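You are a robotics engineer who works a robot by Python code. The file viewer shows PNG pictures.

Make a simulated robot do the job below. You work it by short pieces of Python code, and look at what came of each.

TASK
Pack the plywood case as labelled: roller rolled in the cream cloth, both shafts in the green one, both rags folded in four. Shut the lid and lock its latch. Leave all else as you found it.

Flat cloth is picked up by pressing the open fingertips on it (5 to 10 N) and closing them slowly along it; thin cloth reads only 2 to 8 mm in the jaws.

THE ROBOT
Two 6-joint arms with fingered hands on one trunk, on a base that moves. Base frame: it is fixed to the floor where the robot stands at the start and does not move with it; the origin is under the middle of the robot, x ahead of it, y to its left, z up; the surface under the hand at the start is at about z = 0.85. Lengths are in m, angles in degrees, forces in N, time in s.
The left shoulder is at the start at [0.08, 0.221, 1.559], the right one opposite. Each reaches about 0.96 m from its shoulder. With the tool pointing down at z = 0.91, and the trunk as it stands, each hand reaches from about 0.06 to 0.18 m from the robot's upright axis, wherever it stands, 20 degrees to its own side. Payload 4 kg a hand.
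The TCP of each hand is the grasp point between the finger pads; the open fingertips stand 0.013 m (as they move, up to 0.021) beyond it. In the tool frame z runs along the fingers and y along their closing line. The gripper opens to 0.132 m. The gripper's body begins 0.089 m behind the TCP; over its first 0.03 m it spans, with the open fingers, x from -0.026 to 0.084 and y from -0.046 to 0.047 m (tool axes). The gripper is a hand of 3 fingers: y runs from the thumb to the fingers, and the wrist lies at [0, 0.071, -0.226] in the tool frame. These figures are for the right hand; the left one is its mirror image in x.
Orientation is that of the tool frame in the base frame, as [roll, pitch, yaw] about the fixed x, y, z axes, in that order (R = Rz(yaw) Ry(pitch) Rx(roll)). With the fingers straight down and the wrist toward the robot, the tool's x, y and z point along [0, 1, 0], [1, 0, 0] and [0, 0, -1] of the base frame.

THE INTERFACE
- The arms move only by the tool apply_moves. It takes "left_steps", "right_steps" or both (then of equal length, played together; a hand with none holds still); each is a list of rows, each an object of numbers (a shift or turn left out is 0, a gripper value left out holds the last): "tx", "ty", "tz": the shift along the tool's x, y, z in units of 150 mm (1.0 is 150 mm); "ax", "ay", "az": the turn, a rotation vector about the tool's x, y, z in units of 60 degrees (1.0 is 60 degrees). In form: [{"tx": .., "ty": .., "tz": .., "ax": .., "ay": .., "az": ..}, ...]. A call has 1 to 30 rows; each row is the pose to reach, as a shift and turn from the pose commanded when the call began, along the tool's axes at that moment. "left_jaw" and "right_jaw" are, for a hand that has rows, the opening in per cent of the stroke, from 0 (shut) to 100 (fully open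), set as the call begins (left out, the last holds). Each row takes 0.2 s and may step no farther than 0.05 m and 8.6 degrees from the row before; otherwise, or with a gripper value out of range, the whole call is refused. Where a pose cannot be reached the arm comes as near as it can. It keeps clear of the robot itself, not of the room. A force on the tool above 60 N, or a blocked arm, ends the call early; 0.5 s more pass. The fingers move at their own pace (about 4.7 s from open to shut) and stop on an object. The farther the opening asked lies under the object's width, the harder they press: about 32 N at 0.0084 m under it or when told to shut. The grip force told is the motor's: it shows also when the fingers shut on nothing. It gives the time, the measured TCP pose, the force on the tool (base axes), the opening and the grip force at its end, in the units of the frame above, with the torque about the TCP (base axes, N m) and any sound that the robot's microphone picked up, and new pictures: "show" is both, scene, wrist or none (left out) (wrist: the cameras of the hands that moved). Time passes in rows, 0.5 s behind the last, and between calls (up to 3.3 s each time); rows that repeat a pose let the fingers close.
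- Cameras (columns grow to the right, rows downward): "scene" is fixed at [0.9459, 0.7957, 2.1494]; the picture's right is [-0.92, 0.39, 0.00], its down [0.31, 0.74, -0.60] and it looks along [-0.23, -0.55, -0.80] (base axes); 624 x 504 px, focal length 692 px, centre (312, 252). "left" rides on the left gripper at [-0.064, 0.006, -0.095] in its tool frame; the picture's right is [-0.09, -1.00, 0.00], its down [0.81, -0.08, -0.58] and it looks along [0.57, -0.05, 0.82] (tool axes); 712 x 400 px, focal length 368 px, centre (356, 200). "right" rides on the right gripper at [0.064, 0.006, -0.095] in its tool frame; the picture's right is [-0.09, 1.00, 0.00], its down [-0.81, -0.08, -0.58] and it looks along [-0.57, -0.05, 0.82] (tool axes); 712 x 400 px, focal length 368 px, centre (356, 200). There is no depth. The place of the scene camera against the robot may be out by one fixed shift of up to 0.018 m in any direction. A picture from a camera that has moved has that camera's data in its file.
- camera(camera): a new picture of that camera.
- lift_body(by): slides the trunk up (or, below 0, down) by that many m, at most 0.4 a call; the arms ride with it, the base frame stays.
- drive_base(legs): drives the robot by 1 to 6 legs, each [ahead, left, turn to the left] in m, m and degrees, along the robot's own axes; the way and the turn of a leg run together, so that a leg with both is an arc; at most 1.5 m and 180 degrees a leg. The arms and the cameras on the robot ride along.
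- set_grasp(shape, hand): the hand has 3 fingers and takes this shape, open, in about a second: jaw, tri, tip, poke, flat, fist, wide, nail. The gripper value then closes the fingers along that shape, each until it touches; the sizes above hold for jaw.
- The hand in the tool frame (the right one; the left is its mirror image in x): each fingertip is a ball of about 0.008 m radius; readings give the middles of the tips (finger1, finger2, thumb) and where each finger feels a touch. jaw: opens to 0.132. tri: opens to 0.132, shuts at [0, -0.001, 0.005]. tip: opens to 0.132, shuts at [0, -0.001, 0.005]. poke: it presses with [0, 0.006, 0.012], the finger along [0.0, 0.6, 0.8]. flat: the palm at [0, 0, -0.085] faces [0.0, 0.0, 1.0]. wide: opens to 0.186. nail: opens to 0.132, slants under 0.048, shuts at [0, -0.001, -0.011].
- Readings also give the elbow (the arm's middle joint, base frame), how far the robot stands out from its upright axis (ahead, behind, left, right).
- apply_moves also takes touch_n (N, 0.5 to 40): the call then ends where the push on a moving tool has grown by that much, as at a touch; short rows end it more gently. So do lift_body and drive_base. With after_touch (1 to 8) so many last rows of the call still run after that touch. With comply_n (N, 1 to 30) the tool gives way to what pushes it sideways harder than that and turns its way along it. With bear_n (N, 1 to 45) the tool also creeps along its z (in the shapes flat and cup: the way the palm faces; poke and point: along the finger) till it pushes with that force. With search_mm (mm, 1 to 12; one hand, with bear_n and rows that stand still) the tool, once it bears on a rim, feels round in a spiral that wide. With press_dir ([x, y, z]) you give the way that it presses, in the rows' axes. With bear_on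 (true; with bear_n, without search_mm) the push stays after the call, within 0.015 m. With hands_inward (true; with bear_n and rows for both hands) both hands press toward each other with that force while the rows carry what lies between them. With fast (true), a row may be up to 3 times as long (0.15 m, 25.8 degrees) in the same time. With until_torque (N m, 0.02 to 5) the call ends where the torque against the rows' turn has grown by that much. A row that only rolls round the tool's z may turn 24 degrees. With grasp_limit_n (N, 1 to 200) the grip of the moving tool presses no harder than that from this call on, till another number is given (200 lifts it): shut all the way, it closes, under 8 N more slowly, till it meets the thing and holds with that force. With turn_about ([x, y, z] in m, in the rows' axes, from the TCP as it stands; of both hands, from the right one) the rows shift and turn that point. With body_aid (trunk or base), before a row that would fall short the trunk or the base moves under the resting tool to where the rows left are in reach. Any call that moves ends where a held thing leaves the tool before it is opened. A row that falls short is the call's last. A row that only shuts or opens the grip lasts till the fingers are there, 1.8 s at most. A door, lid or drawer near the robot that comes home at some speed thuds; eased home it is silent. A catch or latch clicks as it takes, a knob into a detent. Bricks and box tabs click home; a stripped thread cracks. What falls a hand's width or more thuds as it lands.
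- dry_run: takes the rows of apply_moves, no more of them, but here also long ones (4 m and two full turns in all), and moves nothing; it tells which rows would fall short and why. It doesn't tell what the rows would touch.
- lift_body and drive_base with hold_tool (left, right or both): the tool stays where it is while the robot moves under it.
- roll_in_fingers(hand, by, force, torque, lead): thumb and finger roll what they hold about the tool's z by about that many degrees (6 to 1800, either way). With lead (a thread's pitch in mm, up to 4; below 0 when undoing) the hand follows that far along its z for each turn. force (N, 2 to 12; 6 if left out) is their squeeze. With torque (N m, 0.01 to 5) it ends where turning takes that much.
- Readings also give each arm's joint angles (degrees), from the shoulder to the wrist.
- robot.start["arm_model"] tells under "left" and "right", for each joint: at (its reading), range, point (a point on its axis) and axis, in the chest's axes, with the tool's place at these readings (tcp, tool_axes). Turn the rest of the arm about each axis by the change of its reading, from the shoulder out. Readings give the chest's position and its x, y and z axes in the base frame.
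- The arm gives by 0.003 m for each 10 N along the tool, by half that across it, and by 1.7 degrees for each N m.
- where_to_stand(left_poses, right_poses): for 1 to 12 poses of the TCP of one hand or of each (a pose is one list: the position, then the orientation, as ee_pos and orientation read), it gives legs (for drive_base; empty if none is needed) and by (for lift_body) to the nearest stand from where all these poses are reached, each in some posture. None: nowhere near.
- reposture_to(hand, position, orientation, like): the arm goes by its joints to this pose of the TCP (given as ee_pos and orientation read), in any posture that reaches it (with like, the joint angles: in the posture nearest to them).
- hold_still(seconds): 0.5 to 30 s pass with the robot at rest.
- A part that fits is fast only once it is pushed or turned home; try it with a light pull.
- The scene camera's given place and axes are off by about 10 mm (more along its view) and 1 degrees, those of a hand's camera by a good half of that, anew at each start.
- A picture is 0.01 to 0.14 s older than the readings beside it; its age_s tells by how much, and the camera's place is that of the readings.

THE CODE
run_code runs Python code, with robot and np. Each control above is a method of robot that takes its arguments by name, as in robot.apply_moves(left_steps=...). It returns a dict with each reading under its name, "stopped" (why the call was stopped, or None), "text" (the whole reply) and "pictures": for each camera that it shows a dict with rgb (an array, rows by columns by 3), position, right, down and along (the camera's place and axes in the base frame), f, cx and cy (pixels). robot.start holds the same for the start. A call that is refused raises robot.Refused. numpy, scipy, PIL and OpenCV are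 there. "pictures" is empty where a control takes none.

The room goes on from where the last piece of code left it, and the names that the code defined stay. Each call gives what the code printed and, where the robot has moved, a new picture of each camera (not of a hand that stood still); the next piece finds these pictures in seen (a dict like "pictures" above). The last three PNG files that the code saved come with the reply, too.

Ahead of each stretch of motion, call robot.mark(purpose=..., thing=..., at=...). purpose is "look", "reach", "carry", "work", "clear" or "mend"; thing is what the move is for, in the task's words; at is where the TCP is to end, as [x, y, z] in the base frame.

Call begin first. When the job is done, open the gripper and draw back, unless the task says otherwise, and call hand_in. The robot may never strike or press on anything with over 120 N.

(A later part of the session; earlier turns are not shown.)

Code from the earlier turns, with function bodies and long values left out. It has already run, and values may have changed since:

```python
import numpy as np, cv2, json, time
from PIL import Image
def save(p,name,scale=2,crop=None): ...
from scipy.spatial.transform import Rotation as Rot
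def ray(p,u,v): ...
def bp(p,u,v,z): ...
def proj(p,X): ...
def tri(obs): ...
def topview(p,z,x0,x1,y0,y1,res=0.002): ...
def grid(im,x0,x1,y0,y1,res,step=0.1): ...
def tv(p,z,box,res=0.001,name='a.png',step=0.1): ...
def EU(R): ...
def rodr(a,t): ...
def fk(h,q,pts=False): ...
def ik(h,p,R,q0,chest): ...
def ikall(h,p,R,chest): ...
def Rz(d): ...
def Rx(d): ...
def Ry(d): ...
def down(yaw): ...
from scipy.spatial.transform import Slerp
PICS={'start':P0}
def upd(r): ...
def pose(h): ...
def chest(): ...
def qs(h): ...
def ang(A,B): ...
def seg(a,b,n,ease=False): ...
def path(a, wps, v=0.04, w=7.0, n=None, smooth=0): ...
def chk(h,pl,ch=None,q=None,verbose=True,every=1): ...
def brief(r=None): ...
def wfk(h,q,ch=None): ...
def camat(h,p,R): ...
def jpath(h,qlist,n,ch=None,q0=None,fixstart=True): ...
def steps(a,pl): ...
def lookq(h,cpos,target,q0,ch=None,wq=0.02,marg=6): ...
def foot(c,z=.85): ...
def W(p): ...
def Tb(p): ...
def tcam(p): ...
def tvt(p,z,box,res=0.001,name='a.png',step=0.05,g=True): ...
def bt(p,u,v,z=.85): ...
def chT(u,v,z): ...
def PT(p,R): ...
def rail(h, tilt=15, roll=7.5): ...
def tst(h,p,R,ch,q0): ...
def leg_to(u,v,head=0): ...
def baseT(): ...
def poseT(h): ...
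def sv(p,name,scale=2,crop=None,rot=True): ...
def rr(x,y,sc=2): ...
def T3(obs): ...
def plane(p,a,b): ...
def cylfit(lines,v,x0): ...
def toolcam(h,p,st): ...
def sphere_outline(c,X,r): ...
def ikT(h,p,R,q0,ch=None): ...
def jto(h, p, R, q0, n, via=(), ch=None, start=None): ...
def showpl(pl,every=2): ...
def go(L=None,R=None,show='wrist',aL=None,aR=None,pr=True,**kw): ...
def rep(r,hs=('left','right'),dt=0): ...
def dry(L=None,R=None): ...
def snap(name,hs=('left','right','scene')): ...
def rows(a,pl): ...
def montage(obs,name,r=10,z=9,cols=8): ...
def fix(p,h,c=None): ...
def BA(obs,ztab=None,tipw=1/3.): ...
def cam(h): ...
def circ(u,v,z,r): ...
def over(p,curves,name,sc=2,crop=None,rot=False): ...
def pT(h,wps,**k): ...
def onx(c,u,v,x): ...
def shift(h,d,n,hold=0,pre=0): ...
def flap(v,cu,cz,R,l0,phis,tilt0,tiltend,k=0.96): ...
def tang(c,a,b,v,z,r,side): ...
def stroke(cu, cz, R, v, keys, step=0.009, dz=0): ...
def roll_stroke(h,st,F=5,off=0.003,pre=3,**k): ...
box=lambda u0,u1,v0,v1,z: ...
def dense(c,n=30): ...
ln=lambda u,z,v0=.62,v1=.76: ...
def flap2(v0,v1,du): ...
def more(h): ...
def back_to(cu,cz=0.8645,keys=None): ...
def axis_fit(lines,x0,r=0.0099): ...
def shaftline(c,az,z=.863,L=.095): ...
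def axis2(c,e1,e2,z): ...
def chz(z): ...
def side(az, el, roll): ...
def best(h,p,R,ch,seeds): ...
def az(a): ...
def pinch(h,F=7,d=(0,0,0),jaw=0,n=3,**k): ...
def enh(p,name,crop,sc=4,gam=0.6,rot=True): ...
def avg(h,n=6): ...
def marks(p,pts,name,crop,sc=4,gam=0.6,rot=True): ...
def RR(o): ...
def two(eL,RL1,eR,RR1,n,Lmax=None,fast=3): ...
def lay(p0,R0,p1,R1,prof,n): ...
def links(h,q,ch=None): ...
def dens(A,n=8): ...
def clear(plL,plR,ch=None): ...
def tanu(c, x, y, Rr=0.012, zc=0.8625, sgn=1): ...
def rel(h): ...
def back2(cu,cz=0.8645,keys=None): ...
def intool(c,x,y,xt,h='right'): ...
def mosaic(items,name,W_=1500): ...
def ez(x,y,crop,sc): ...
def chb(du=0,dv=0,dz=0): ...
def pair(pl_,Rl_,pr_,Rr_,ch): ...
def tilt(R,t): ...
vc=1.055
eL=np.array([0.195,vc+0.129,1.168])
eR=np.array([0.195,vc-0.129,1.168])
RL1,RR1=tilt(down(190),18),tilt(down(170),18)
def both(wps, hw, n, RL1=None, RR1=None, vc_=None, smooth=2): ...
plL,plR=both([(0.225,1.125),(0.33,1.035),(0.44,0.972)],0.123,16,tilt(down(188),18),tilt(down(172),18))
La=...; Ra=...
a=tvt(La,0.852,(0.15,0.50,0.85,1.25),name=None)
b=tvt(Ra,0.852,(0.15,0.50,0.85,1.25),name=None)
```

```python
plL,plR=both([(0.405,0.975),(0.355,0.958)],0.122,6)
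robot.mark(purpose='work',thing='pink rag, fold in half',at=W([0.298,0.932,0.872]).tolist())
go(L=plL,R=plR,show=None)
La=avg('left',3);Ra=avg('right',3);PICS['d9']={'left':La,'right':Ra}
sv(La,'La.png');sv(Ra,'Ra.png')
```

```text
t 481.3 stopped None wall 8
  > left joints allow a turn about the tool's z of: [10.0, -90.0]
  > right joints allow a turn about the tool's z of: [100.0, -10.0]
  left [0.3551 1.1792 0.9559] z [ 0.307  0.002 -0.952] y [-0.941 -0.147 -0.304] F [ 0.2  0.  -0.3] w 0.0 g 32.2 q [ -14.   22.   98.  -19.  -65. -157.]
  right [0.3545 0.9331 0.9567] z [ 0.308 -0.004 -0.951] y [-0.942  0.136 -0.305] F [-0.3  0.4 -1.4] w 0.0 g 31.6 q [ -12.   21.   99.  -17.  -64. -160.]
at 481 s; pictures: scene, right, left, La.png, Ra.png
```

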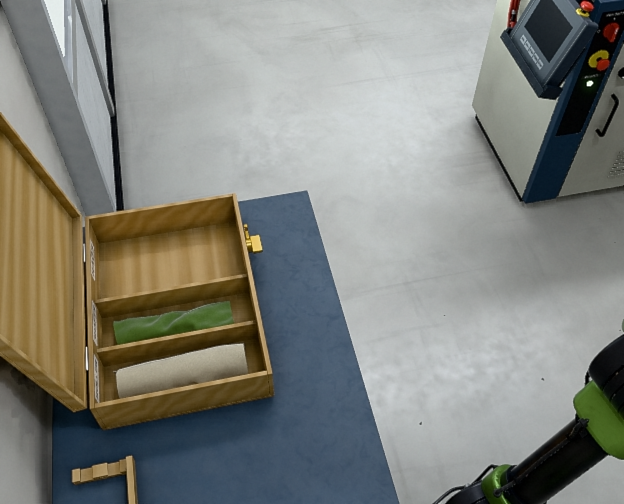

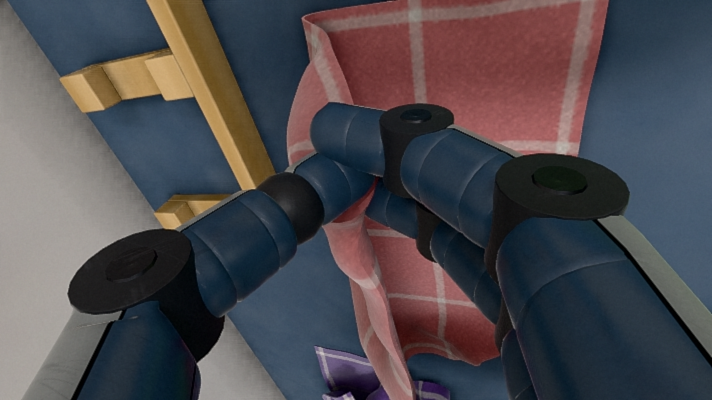

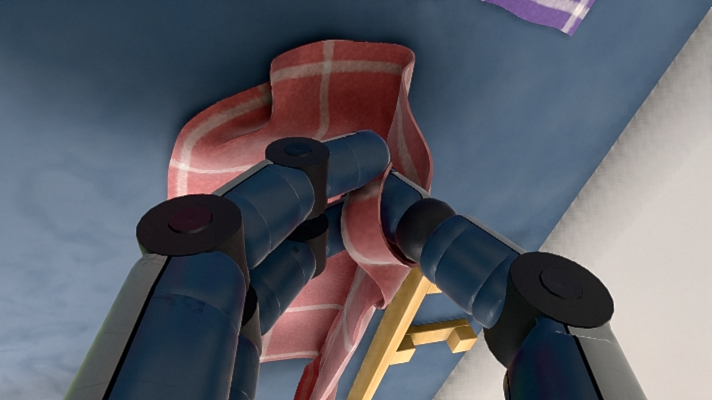

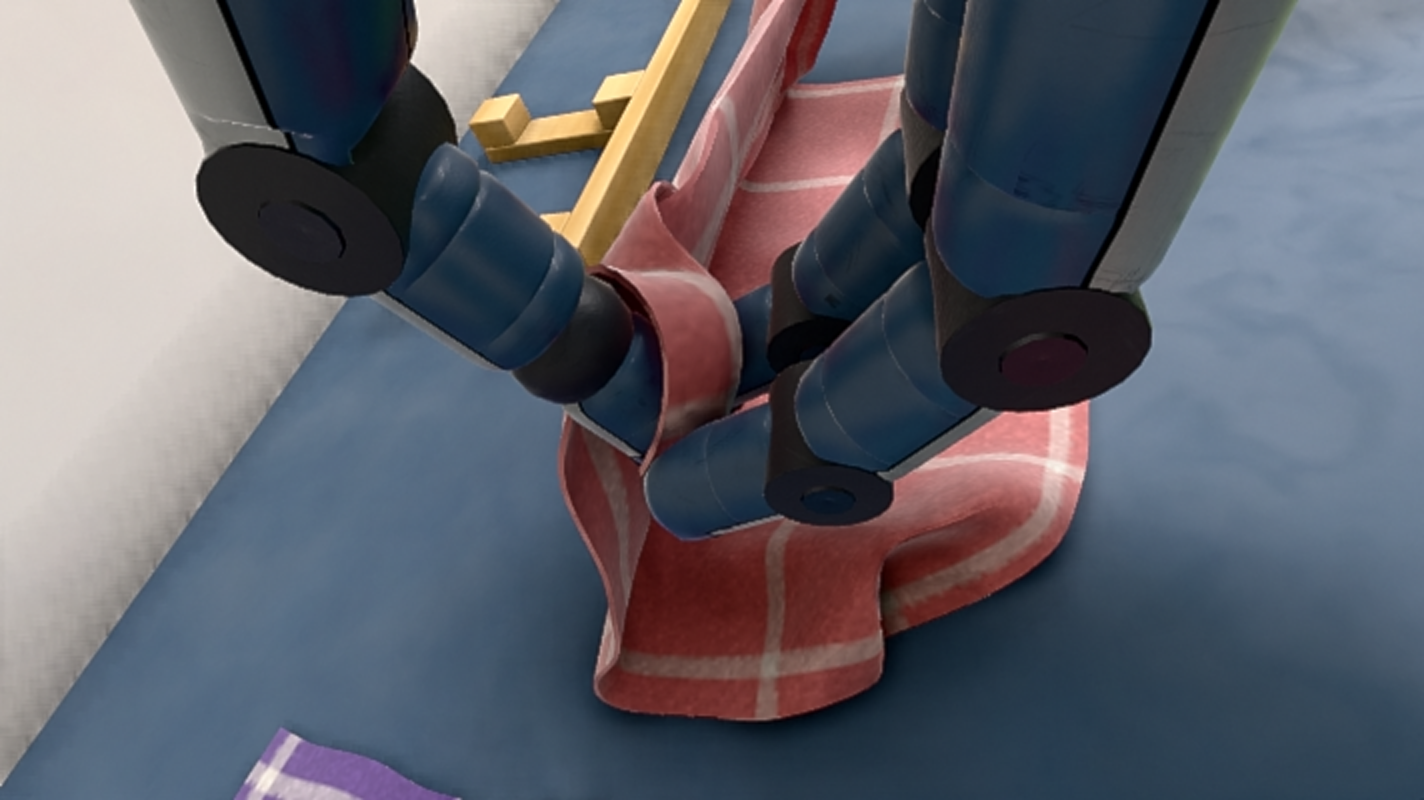

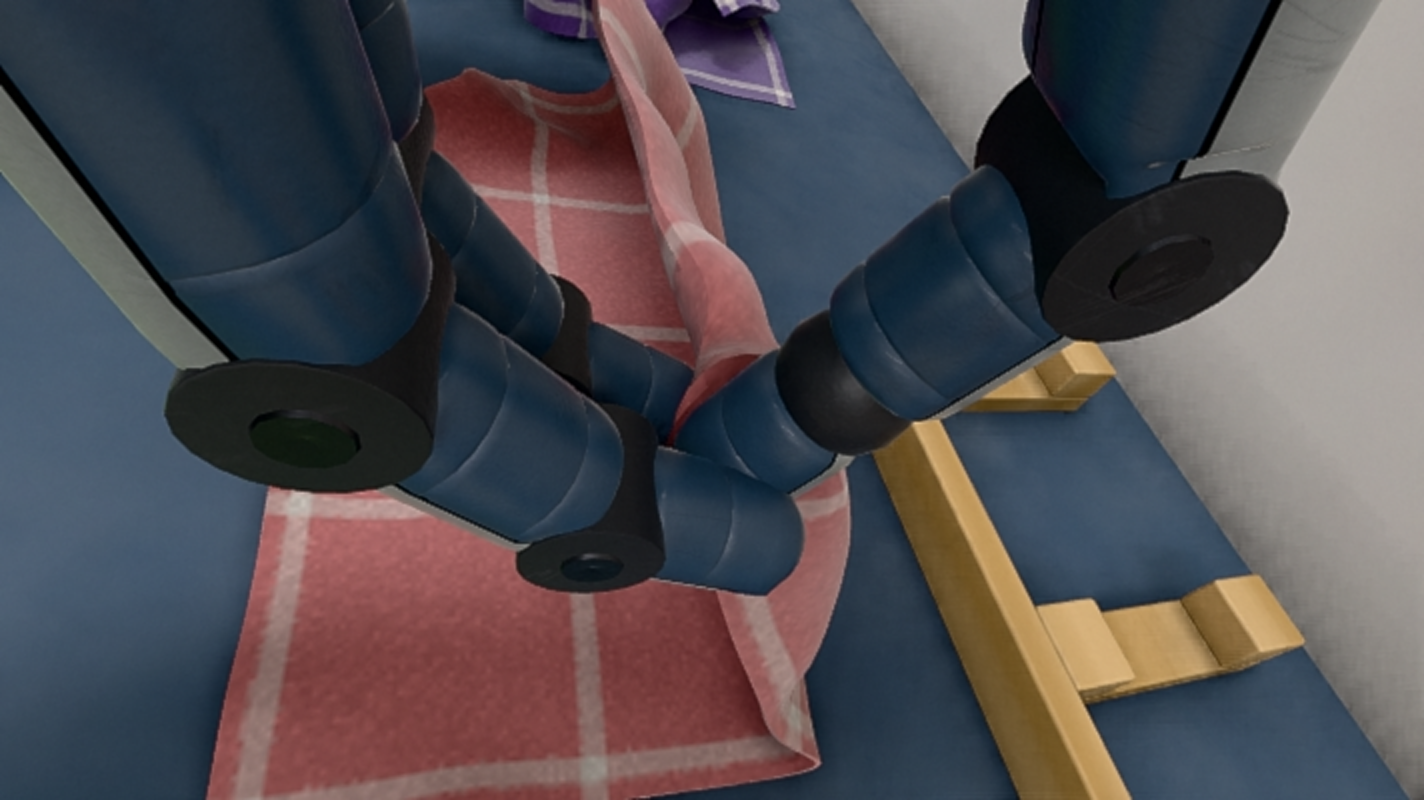

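```python
plL,plR=both([(0.315,1.03),(0.26,1.125),(0.185,1.158)],0.1225,12,tilt(down(190),19),tilt(down(170),19))
chk('left',plL);chk('right',plR)
if dry(plL,plR):
    robot.mark(purpose='mend',thing='pink rag, free the tucked corner',at=W([0.185,0.933,1.158]).tolist())
    go(L=plL+[plL[-1]]*1,R=plR+[plR[-1]]*1,show=None)
    La=avg('left',3);Ra=avg('right',3);PICS['d10']={'left':La,'right':Ra}
    sv(La,'La.png');sv(Ra,'Ra.png')
```

```text
left n 12 bad [] qend [ -21.   26.  138.  -26. -107. -168.] min [ -21.   22.  101.  -26. -107. -168.] max [ -14.   27.  138.  -19.  -68. -158.]
right n 12 bad [] qend [ -18.   26.  139.  -23. -107. -169.] min [ -18.   22.  102.  -23. -107. -169.] max [ -12.   26.  139.  -17.  -68. -161.]
t 484.6 stopped None wall 19
  > left joints allow a turn about the tool's z of: [0.0, -30.0]
  > right joints allow a turn about the tool's z of: [30.0, 0.0]
  left [0.1847 1.1785 1.1576] z [ 0.325  0.002 -0.946] y [-0.932 -0.172 -0.32 ] F [-0.7  0.3 -0.8] w 0.0 g 32.5 q [ -22.   26.  139.  -26. -108. -169.]
  right [0.185  0.9331 1.1582] z [ 0.323 -0.    -0.946] y [-0.932  0.174 -0.318] F [-0.7  0.4 -0.7] w 0.0 g 31.6 q [ -18.   26.  140.  -23. -108. -170.]
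at 485 s; pictures: scene, right, left, La.png, Ra.png
```

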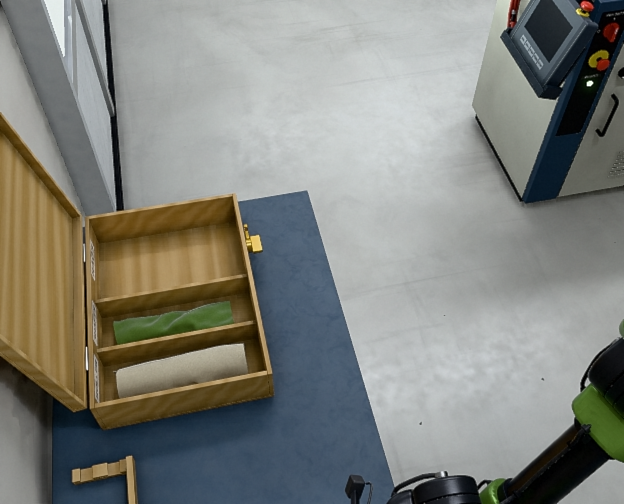

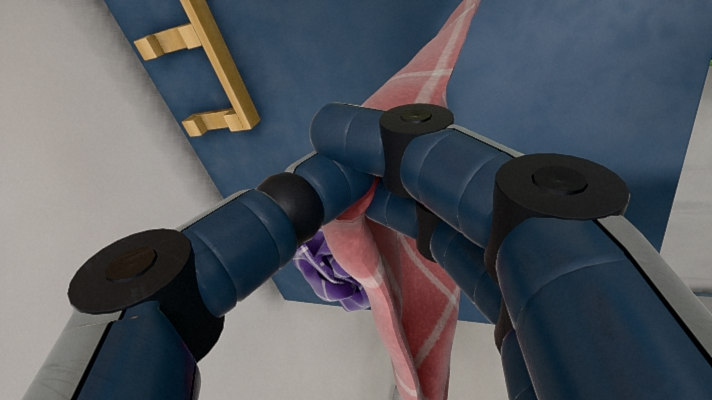

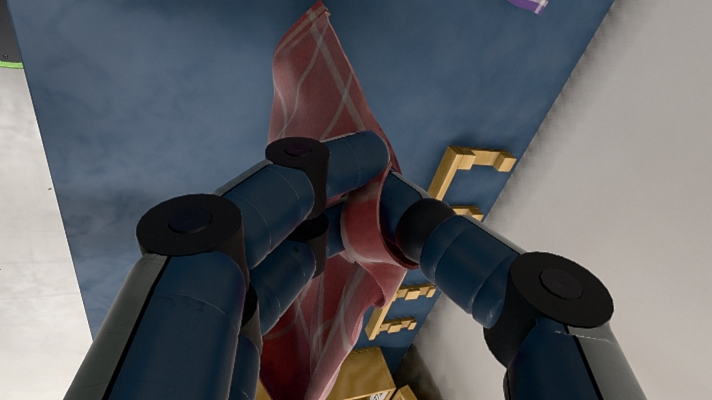

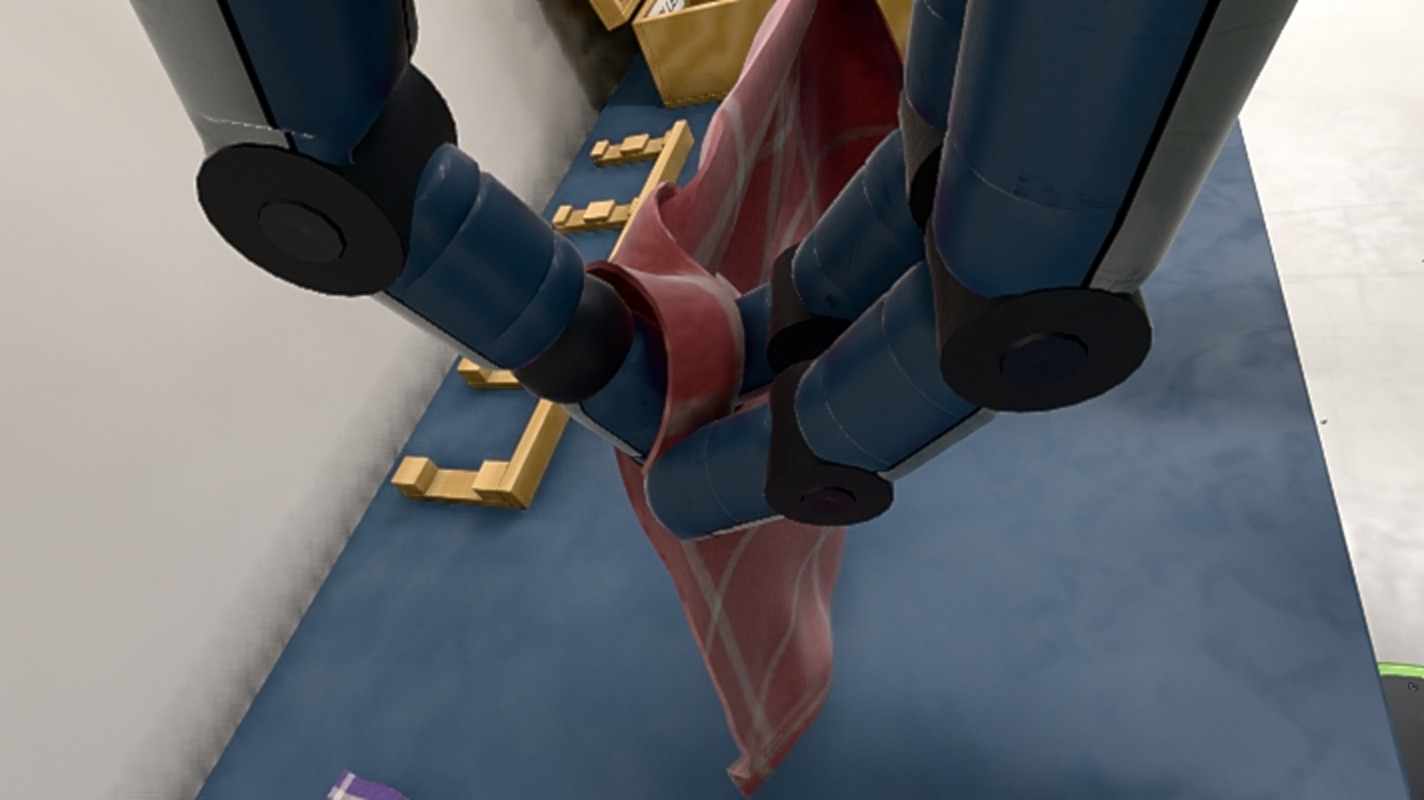

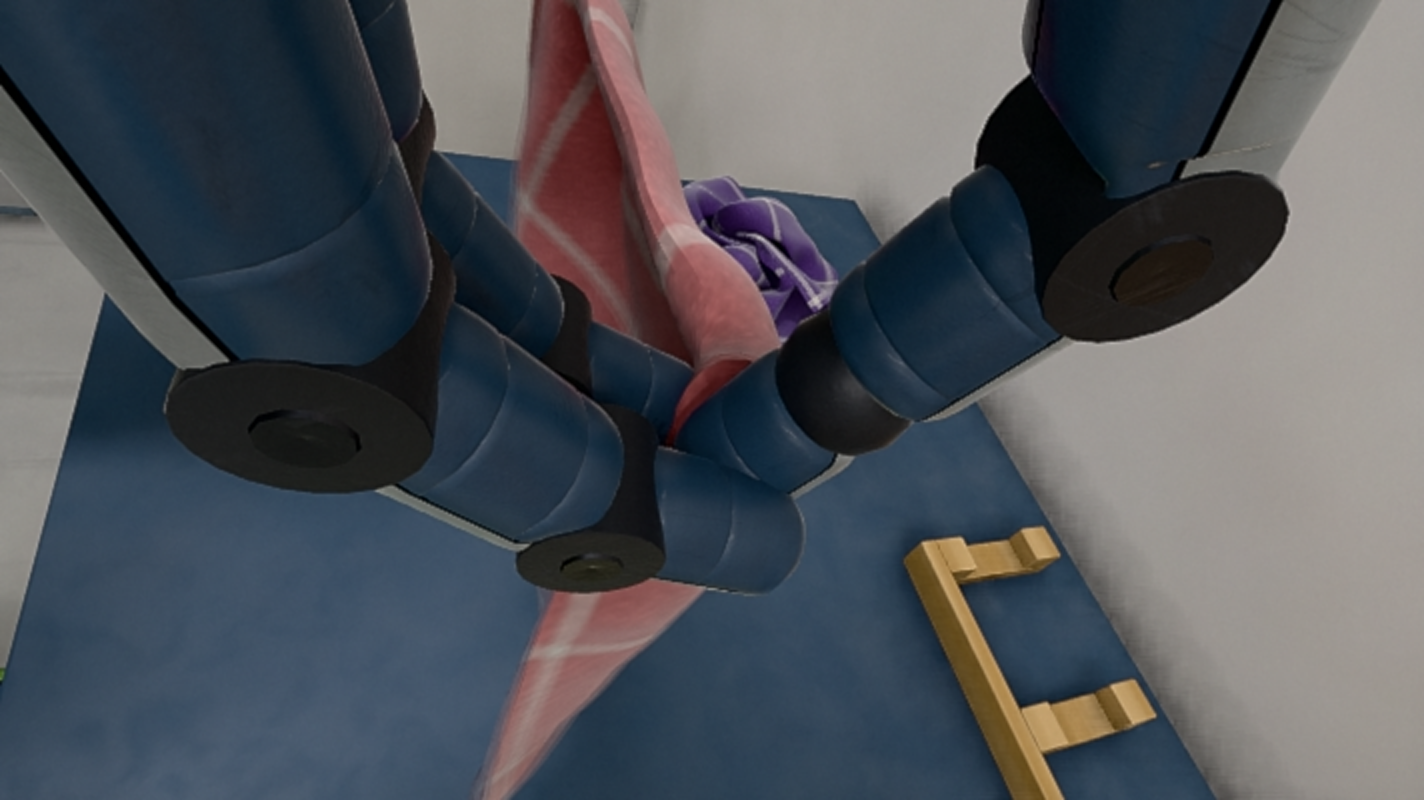

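```python
La=avg('left',5);Ra=avg('right',5)
mosaic([(La,(310,250,460,400),5),(Ra,(220,260,370,400),5)],'a.png')
for z in (0.855,0.875,0.895):
    print(z,bt(La,*rr(748,795),z),bt(La,*rr(830,680),z),bt(La,*rr(838,560),z),bt(Ra,*rr(485,799),z))
```

```text
0.855 [0.2649 1.1888 0.855 ] [0.2346 1.1276 0.855 ] [0.2417 1.0601 0.855 ] [0.1856 0.9533 0.855 ]
0.875 [0.2582 1.1915 0.875 ] [0.2294 1.1335 0.875 ] [0.2361 1.0695 0.875 ] [0.1834 0.9495 0.875 ]
0.895 [0.2514 1.1942 0.895 ] [0.2242 1.1394 0.895 ] [0.2305 1.0789 0.895 ] [0.1811 0.9458 0.895 ]
at 487 s; pictures: a.png
```

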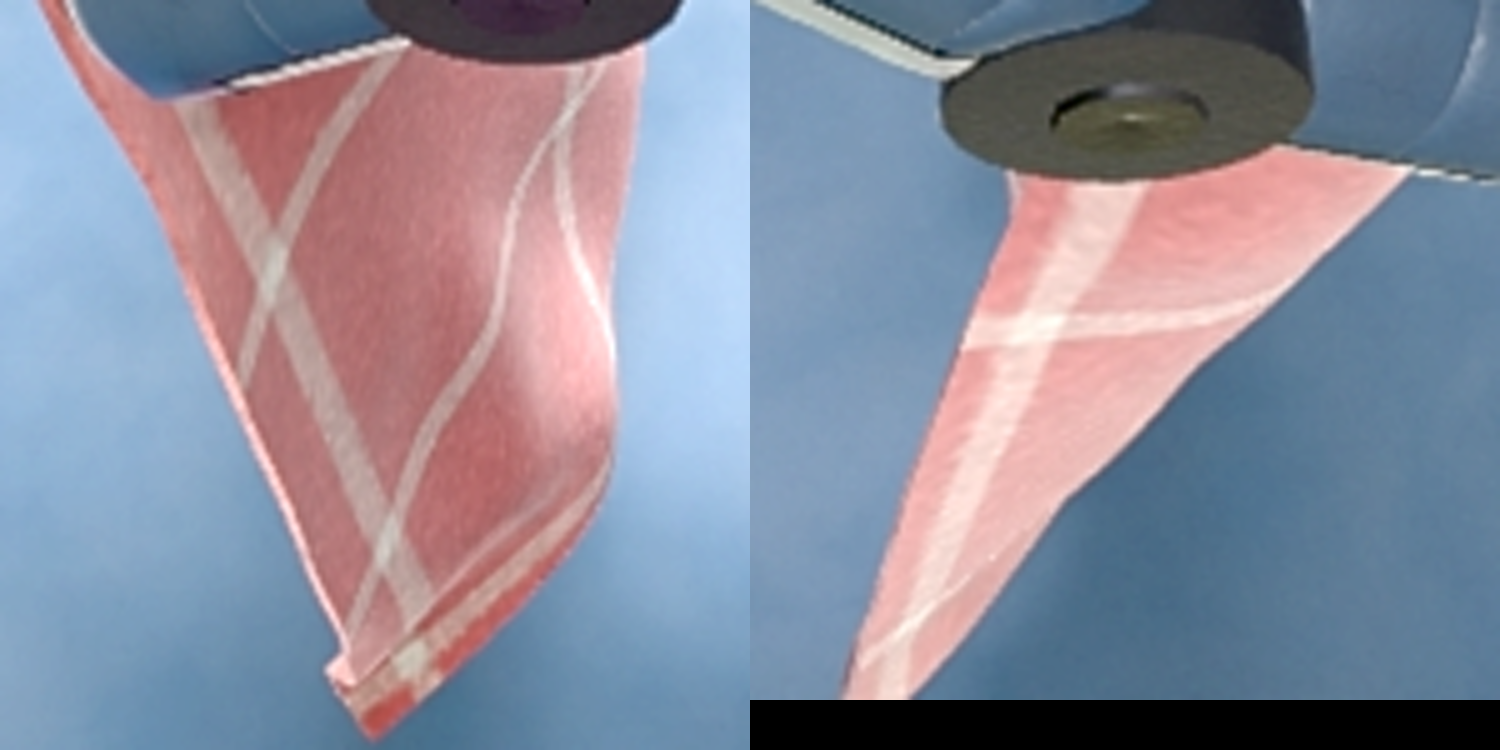

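```python
plL,plR=both([(0.19,1.115),(0.205,1.103),(0.325,1.092)],0.1225,10,tilt(down(192),10),tilt(down(170),14),smooth=1)
chk('left',plL);chk('right',plR)
if dry(plL,plR):
    robot.mark(purpose='work',thing='pink rag, lay its lower half down',at=W([0.445,0.933,0.972]).tolist())
    go(L=plL,R=plR,show=None)
    La=avg('left',3);Ra=avg('right',3);PICS['d11']={'left':La,'right':Ra}
    sv(La,'La.png');sv(Ra,'Ra.png')
```

```text
left n 10 bad [] qend [ -14.   35.  105.  -18.  -93. -162.] min [ -21.   22.  105.  -25. -105. -167.] max [ -14.   35.  137.  -18.  -93. -162.]
right n 10 bad [] qend [ -12.   32.  109.  -16.  -89. -165.] min [ -18.   20.  109.  -22. -105. -168.] max [ -12.   32.  138.  -16.  -89. -165.]
t 490.0 stopped None wall 19
  > left joints allow a turn about the tool's z of: [10.0, -60.0]
  > right joints allow a turn about the tool's z of: [60.0, 0.0]
  left [0.3255 1.1785 1.0932] z [ 0.178 -0.001 -0.984] y [-0.962 -0.21  -0.174] F [-0.3 -0.5 -0.8] w 0.0 g 31.5 q [ -14.   35.  106.  -19.  -94. -162.]
  right [0.3261 0.9328 1.092 ] z [ 0.239  0.006 -0.971] y [-0.956  0.175 -0.235] F [-0.5  0.4 -0.8] w 0.0 g 32.2 q [ -12.   32.  110.  -16.  -90. -164.]
at 490 s; pictures: scene, right, left, La.png, Ra.png
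```

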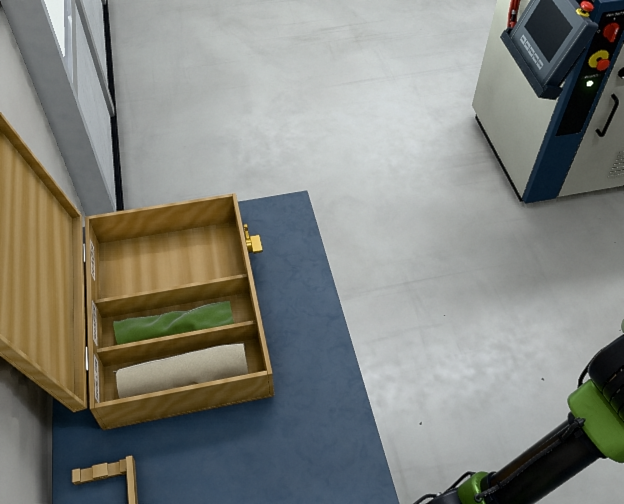

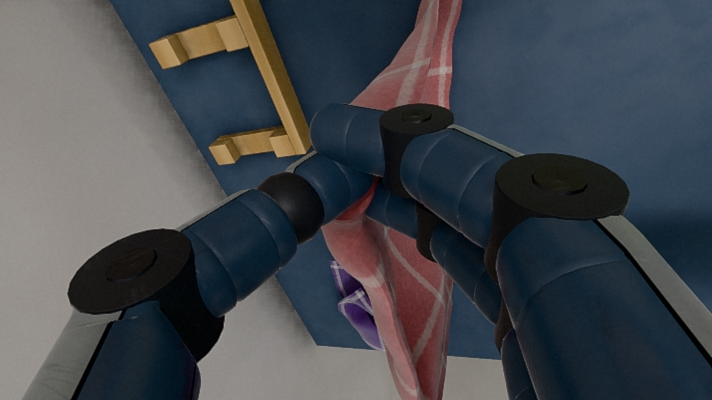

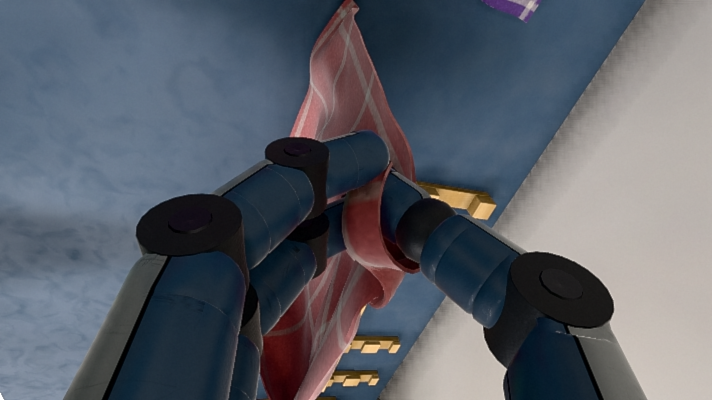

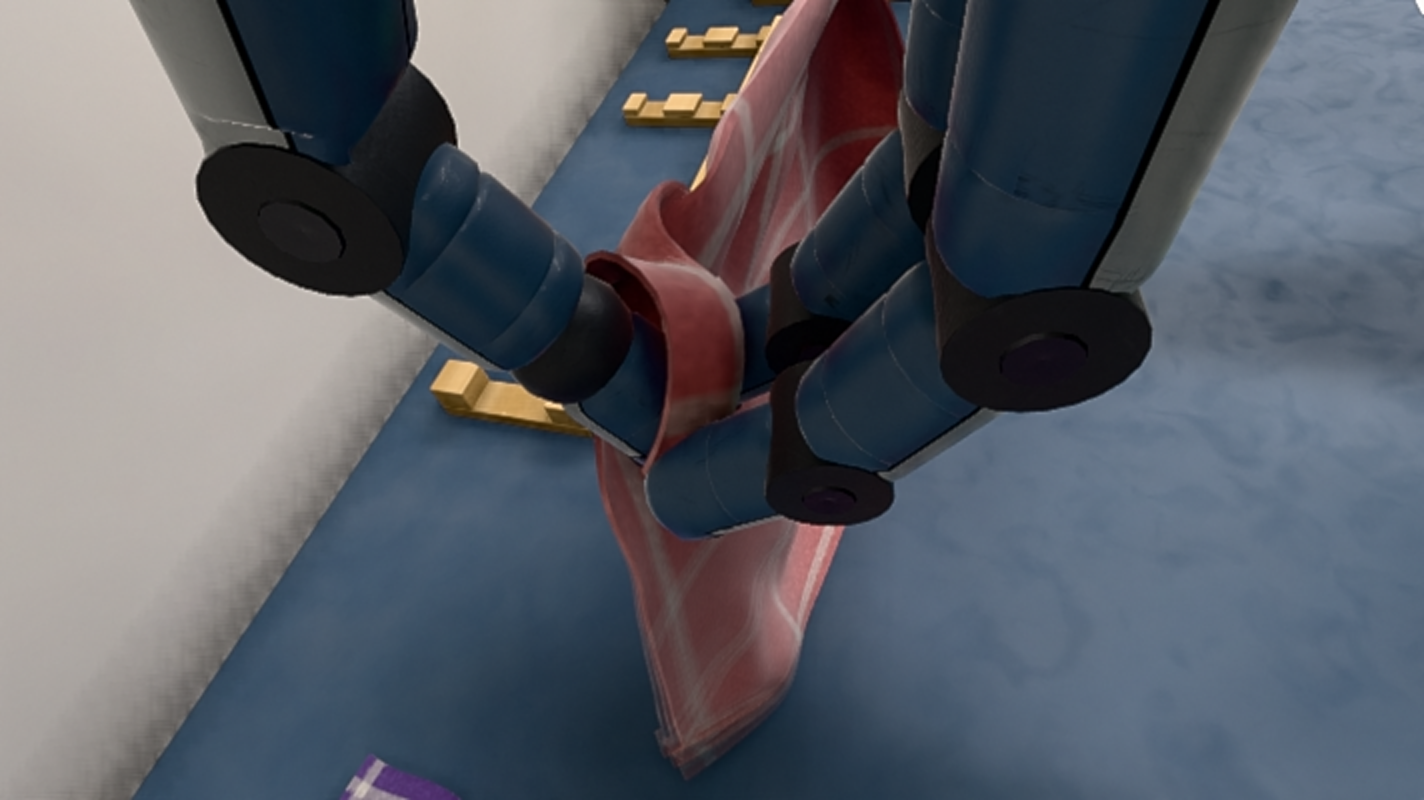

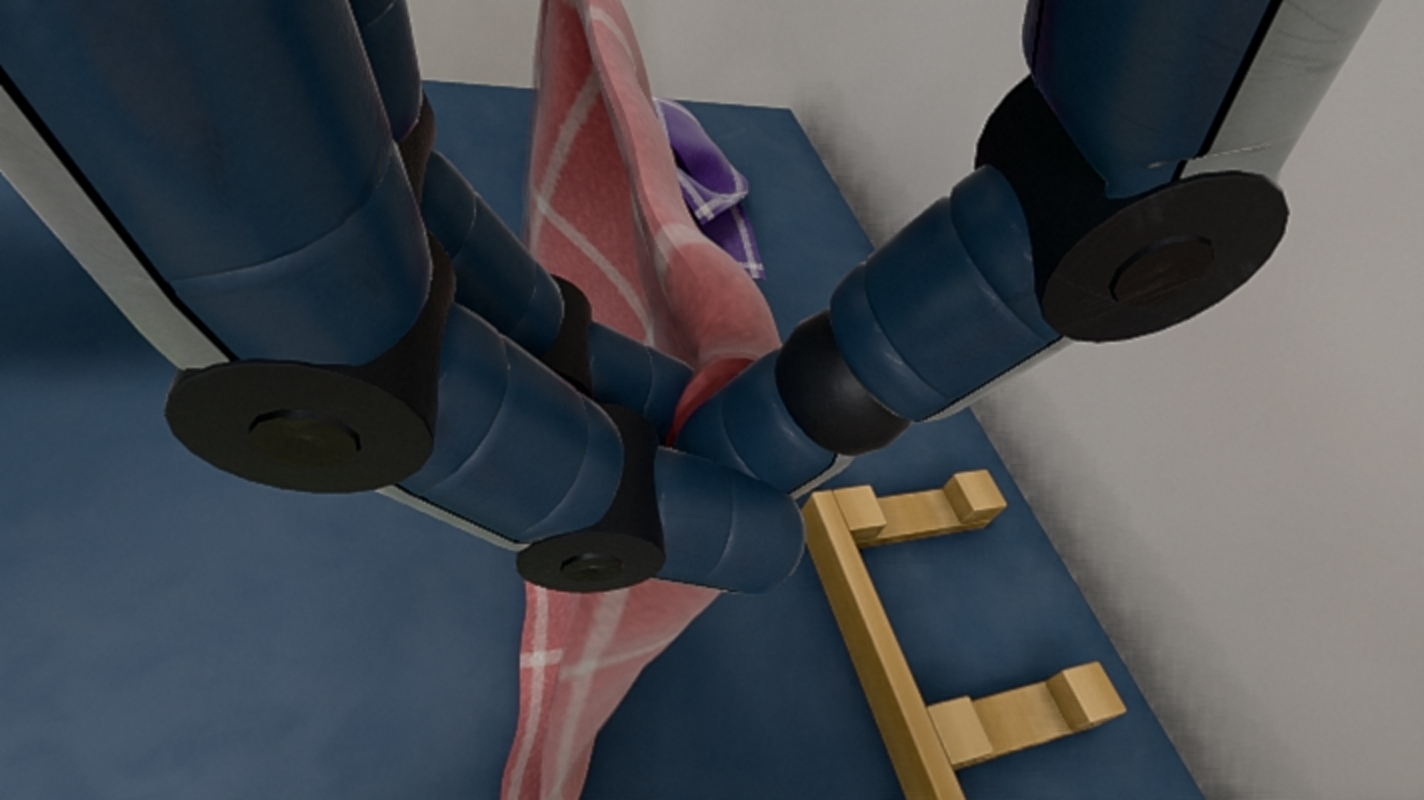

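```python
La=avg('left',4)
enh(La,'a.png',(280,240,480,400),sc=7,gam=0.8)
for z in (0.853,0.865,0.88):
    print(z,bt(La,*rr(688,778),z),bt(La,*rr(795,680),z),bt(La,*rr(838,540),z))
```

```text
0.853 [0.371  1.1974 0.853 ] [0.3376 1.1482 0.853 ] [0.3329 1.0785 0.853 ]
0.865 [0.3679 1.199  0.865 ] [0.3357 1.1515 0.865 ] [0.3312 1.0844 0.865 ]
0.88 [0.364  1.2009 0.88  ] [0.3333 1.1557 0.88  ] [0.329  1.0918 0.88  ]
at 491 s; pictures: a.png
```

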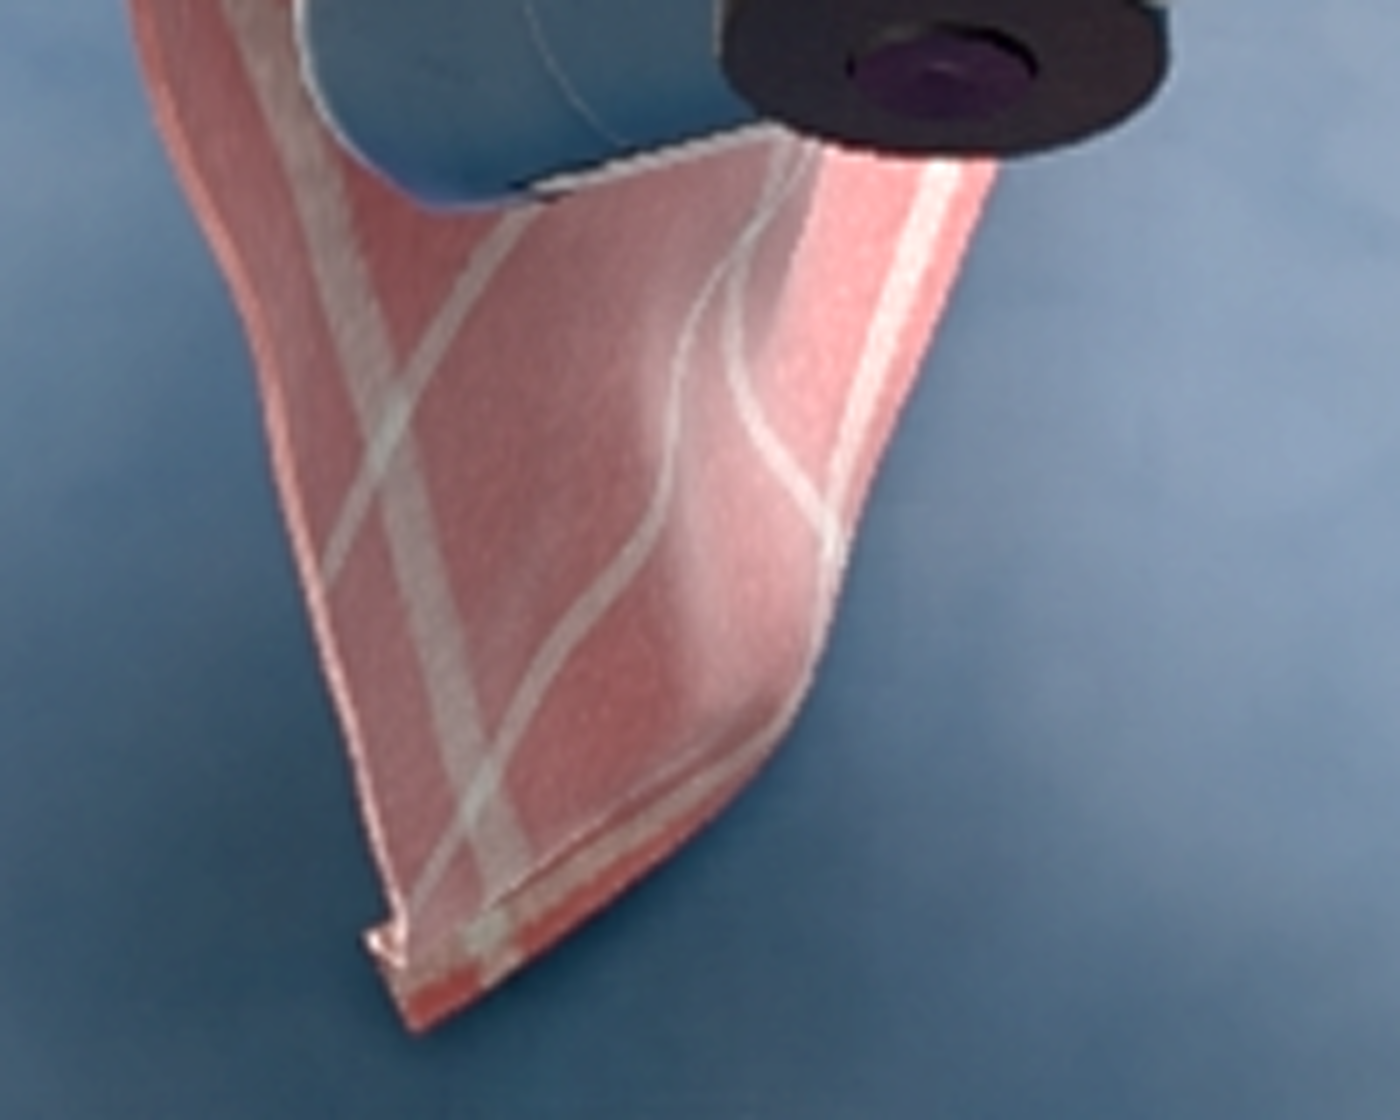

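```python
vc=1.0557
def mk(L,R,n,RL1,RR1,smooth=1):
    return pT('left',[(p,RL1) for p in L],n=n,smooth=smooth),pT('right',[(p,RR1) for p in R],n=n,smooth=smooth)
RL1,RR1=tilt(down(191),16),tilt(down(170),16)
plL,plR=both([(0.30,1.135),(0.145,1.135)],0.1225,10,RL1,RR1,smooth=1)
plL+= [plL[-1]]*3;plR+=[plR[-1]]*3
a=path(plL[-1],[PT((0.155,vc+0.121,1.082),RL1),PT((0.175,vc+0.1205,1.062),RL1),PT((0.285,vc+0.1205,1.05),RL1)],n=12,smooth=1)
b=path(plR[-1],[PT((0.155,vc-0.121,1.105),RR1),PT((0.175,vc-0.1205,1.090),RR1),PT((0.285,vc-0.1205,1.072),RR1)],n=12,smooth=1)
plL+=a;plR+=b
chk('left',plL);chk('right',plR)
print(np.round([np.linalg.norm(x[0]-y[0]) for x,y in zip(plL,plR)],3))
if dry(plL,plR):
    robot.mark(purpose='mend',thing='pink rag, make its bottom edge trail',at=W([0.285,0.935,1.072]).tolist())
    go(L=plL,R=plR,show=None)
    La=avg('left',3);Ra=avg('right',3);PICS['d12']={'left':La,'right':Ra}
    sv(La,'La.png');sv(Ra,'Ra.png')
```

```text
left n 25 bad [] qend [ -16.   23.  116.  -21.  -86. -160.] min [ -24.   13.  108.  -28. -111. -167.] max [ -15.   36.  143.  -19.  -86. -160.]
right n 25 bad [] qend [ -14.   25.  118.  -18.  -88. -164.] min [ -20.   16.  111.  -24. -111. -169.] max [ -12.   34.  144.  -16.  -88. -164.]
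[0.245 0.245 0.245 0.245 0.245 0.245 0.245 0.245 0.245 0.245 0.245 0.245 0.245 0.244 0.243 0.242 0.242 0.243 0.243 0.242 0.242 0.242 0.242 0.242
 0.242]
t 497.0 stopped None wall 32
  > left joints allow a turn about the tool's z of: [10.0, -60.0]
  > right joints allow a turn about the tool's z of: [60.0, -10.0]
  left [0.2848 1.1759 1.0496] z [ 0.275  0.002 -0.961] y [-0.944 -0.191 -0.27 ] F [-1.3  0.5 -0.5] w 0.0 g 31.7 q [ -17.   22.  117.  -21.  -86. -160.]
  right [0.2845 0.9353 1.072 ] z [ 0.276  0.    -0.961] y [-0.946  0.175 -0.272] F [-0.9  0.1 -1. ] w 0.0 g 32.3 q [ -14.   24.  119.  -18.  -89. -164.]
at 497 s; pictures: scene, right, left, La.png, Ra.png
```

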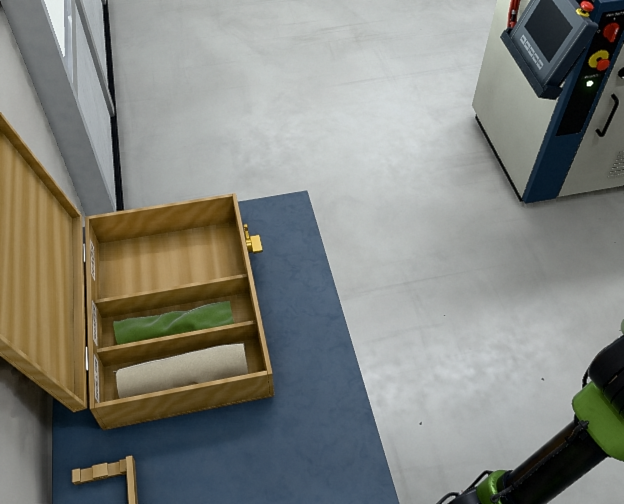

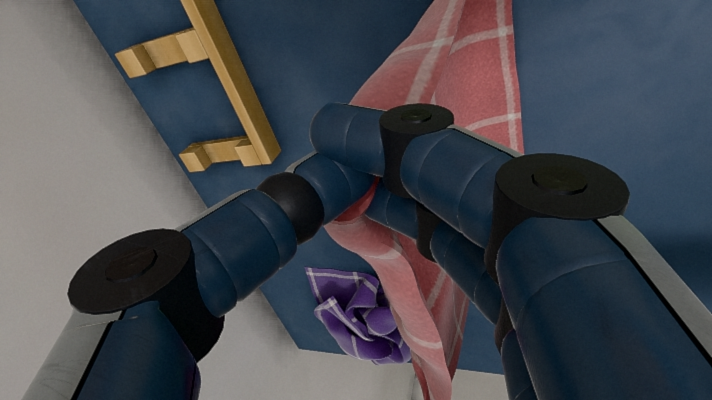

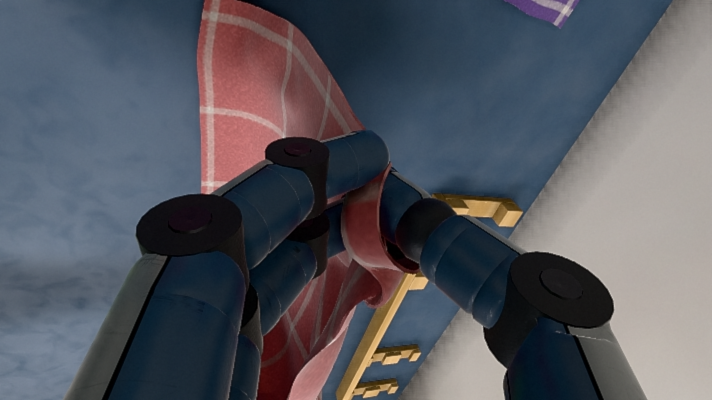

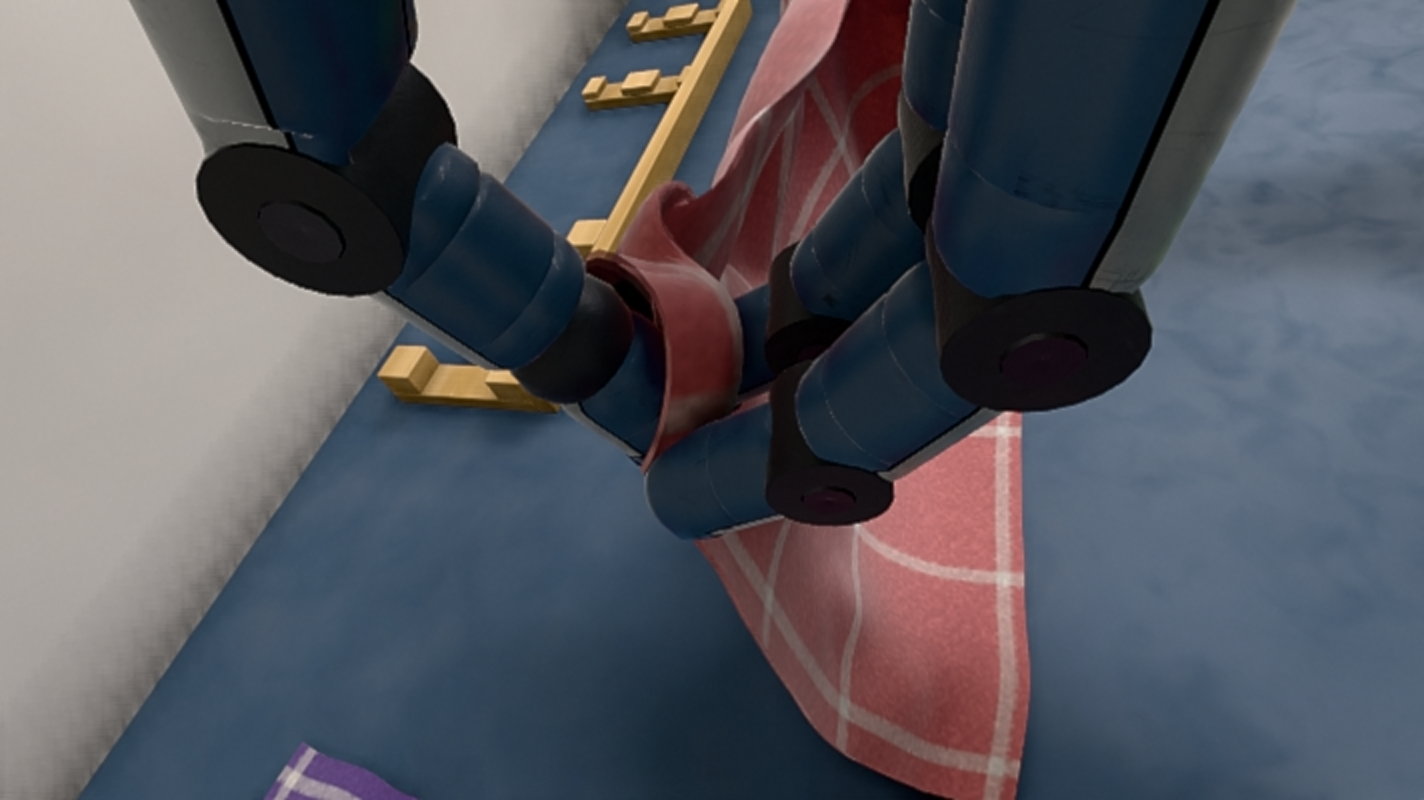

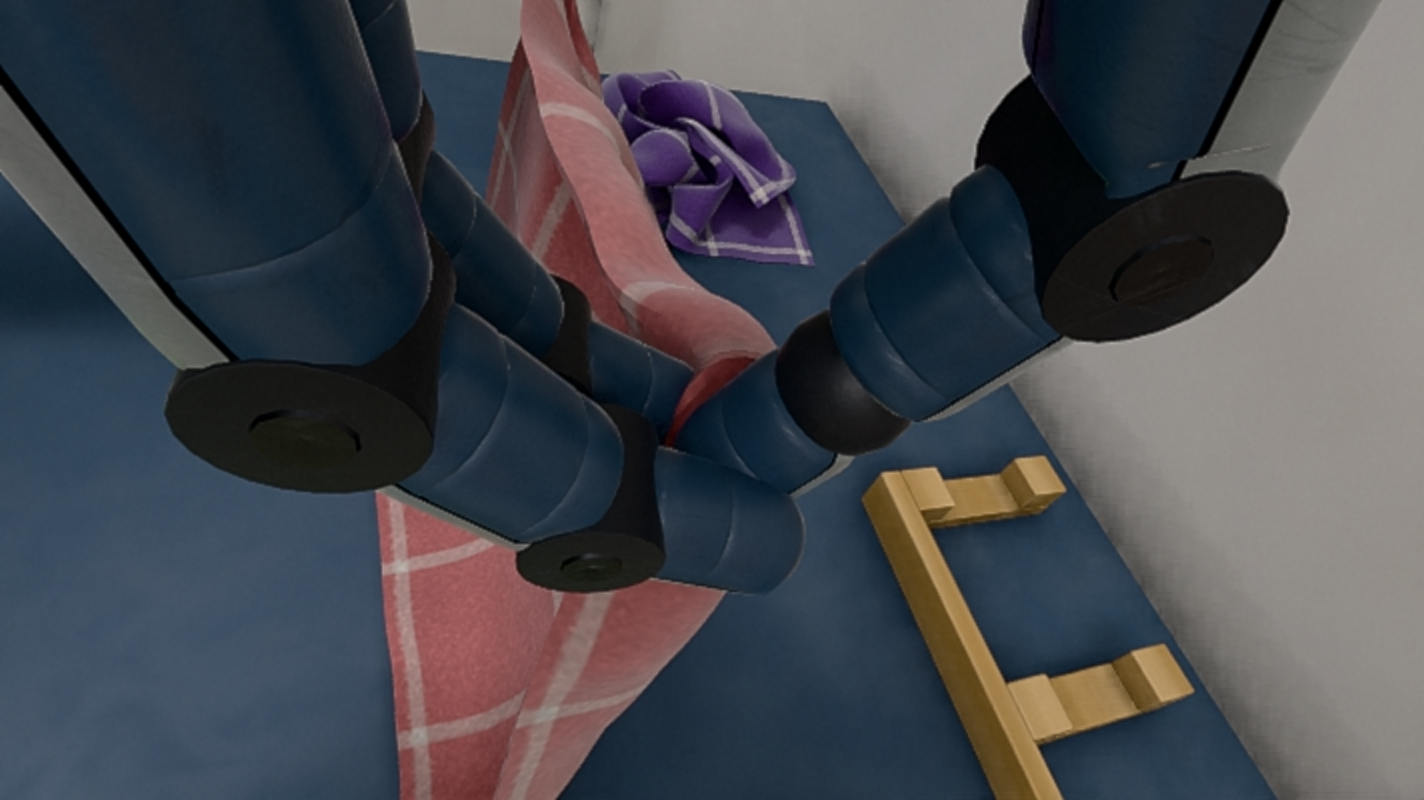

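```python
for nm,px in dict(c=(1016,798),s1=(1024,580),s2=(1022,432)).items(): print(nm,bt(La,*rr(*px),0.852))
for nm,px in dict(s2=(382,570),s3=(398,742)).items(): print(nm,bt(Ra,*rr(*px),0.852))
RL1,RR1=tilt(down(188),14),tilt(down(172),14)
plL,plR=both([(0.345,1.01),(0.392,0.968),(0.37,0.972),(0.31,0.95)],0.122,16,RL1,RR1,smooth=1)
chk('left',plL);chk('right',plR)
if dry(plL,plR):
    robot.mark(purpose='work',thing='pink rag, fold in half',at=W([0.255,0.933,0.872]).tolist())
    go(L=plL,R=plR,show=None)
    La=avg('left',3);Ra=avg('right',3);PICS['d13']={'left':La,'right':Ra}
    sv(La,'La.png');sv(Ra,'Ra.png')
```

```text
c [0.2313 1.1803 0.852 ]
s1 [0.2319 1.1041 0.852 ]
s2 [0.2354 1.0351 0.852 ]
s2 [0.2338 1.0328 0.852 ]
s3 [0.2376 0.9651 0.852 ]
left n 16 bad [] qend [ -15.   18.  103.  -18.  -71. -159.] min [ -16.   18.   89.  -20.  -84. -160.] max [ -13.   29.  113.  -18.  -67. -158.]
right n 16 bad [] qend [ -12.   18.  104.  -16.  -70. -161.] min [ -13.   18.   90.  -17.  -86. -163.] max [ -11.   29.  115.  -16.  -66. -160.]
t 501.3 stopped None wall 22
  > left joints allow a turn about the tool's z of: [10.0, -80.0]
  > right joints allow a turn about the tool's z of: [90.0, -10.0]
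  left [0.3098 1.1775 0.9502] z [ 0.239 -0.003 -0.971] y [-0.961 -0.14  -0.237] F [-0.6  0.4 -0.4] w 0.0 g 32.6 q [ -15.   18.  104.  -18.  -71. -159.]
  right [0.3102 0.9332 0.9501] z [ 0.244 -0.005 -0.97 ] y [-0.96   0.14  -0.242] F [-0.5  0.6 -0.7] w 0.0 g 31.8 q [ -13.   17.  105.  -16.  -70. -161.]
at 501 s; pictures: scene, right, left, La.png, Ra.png
```

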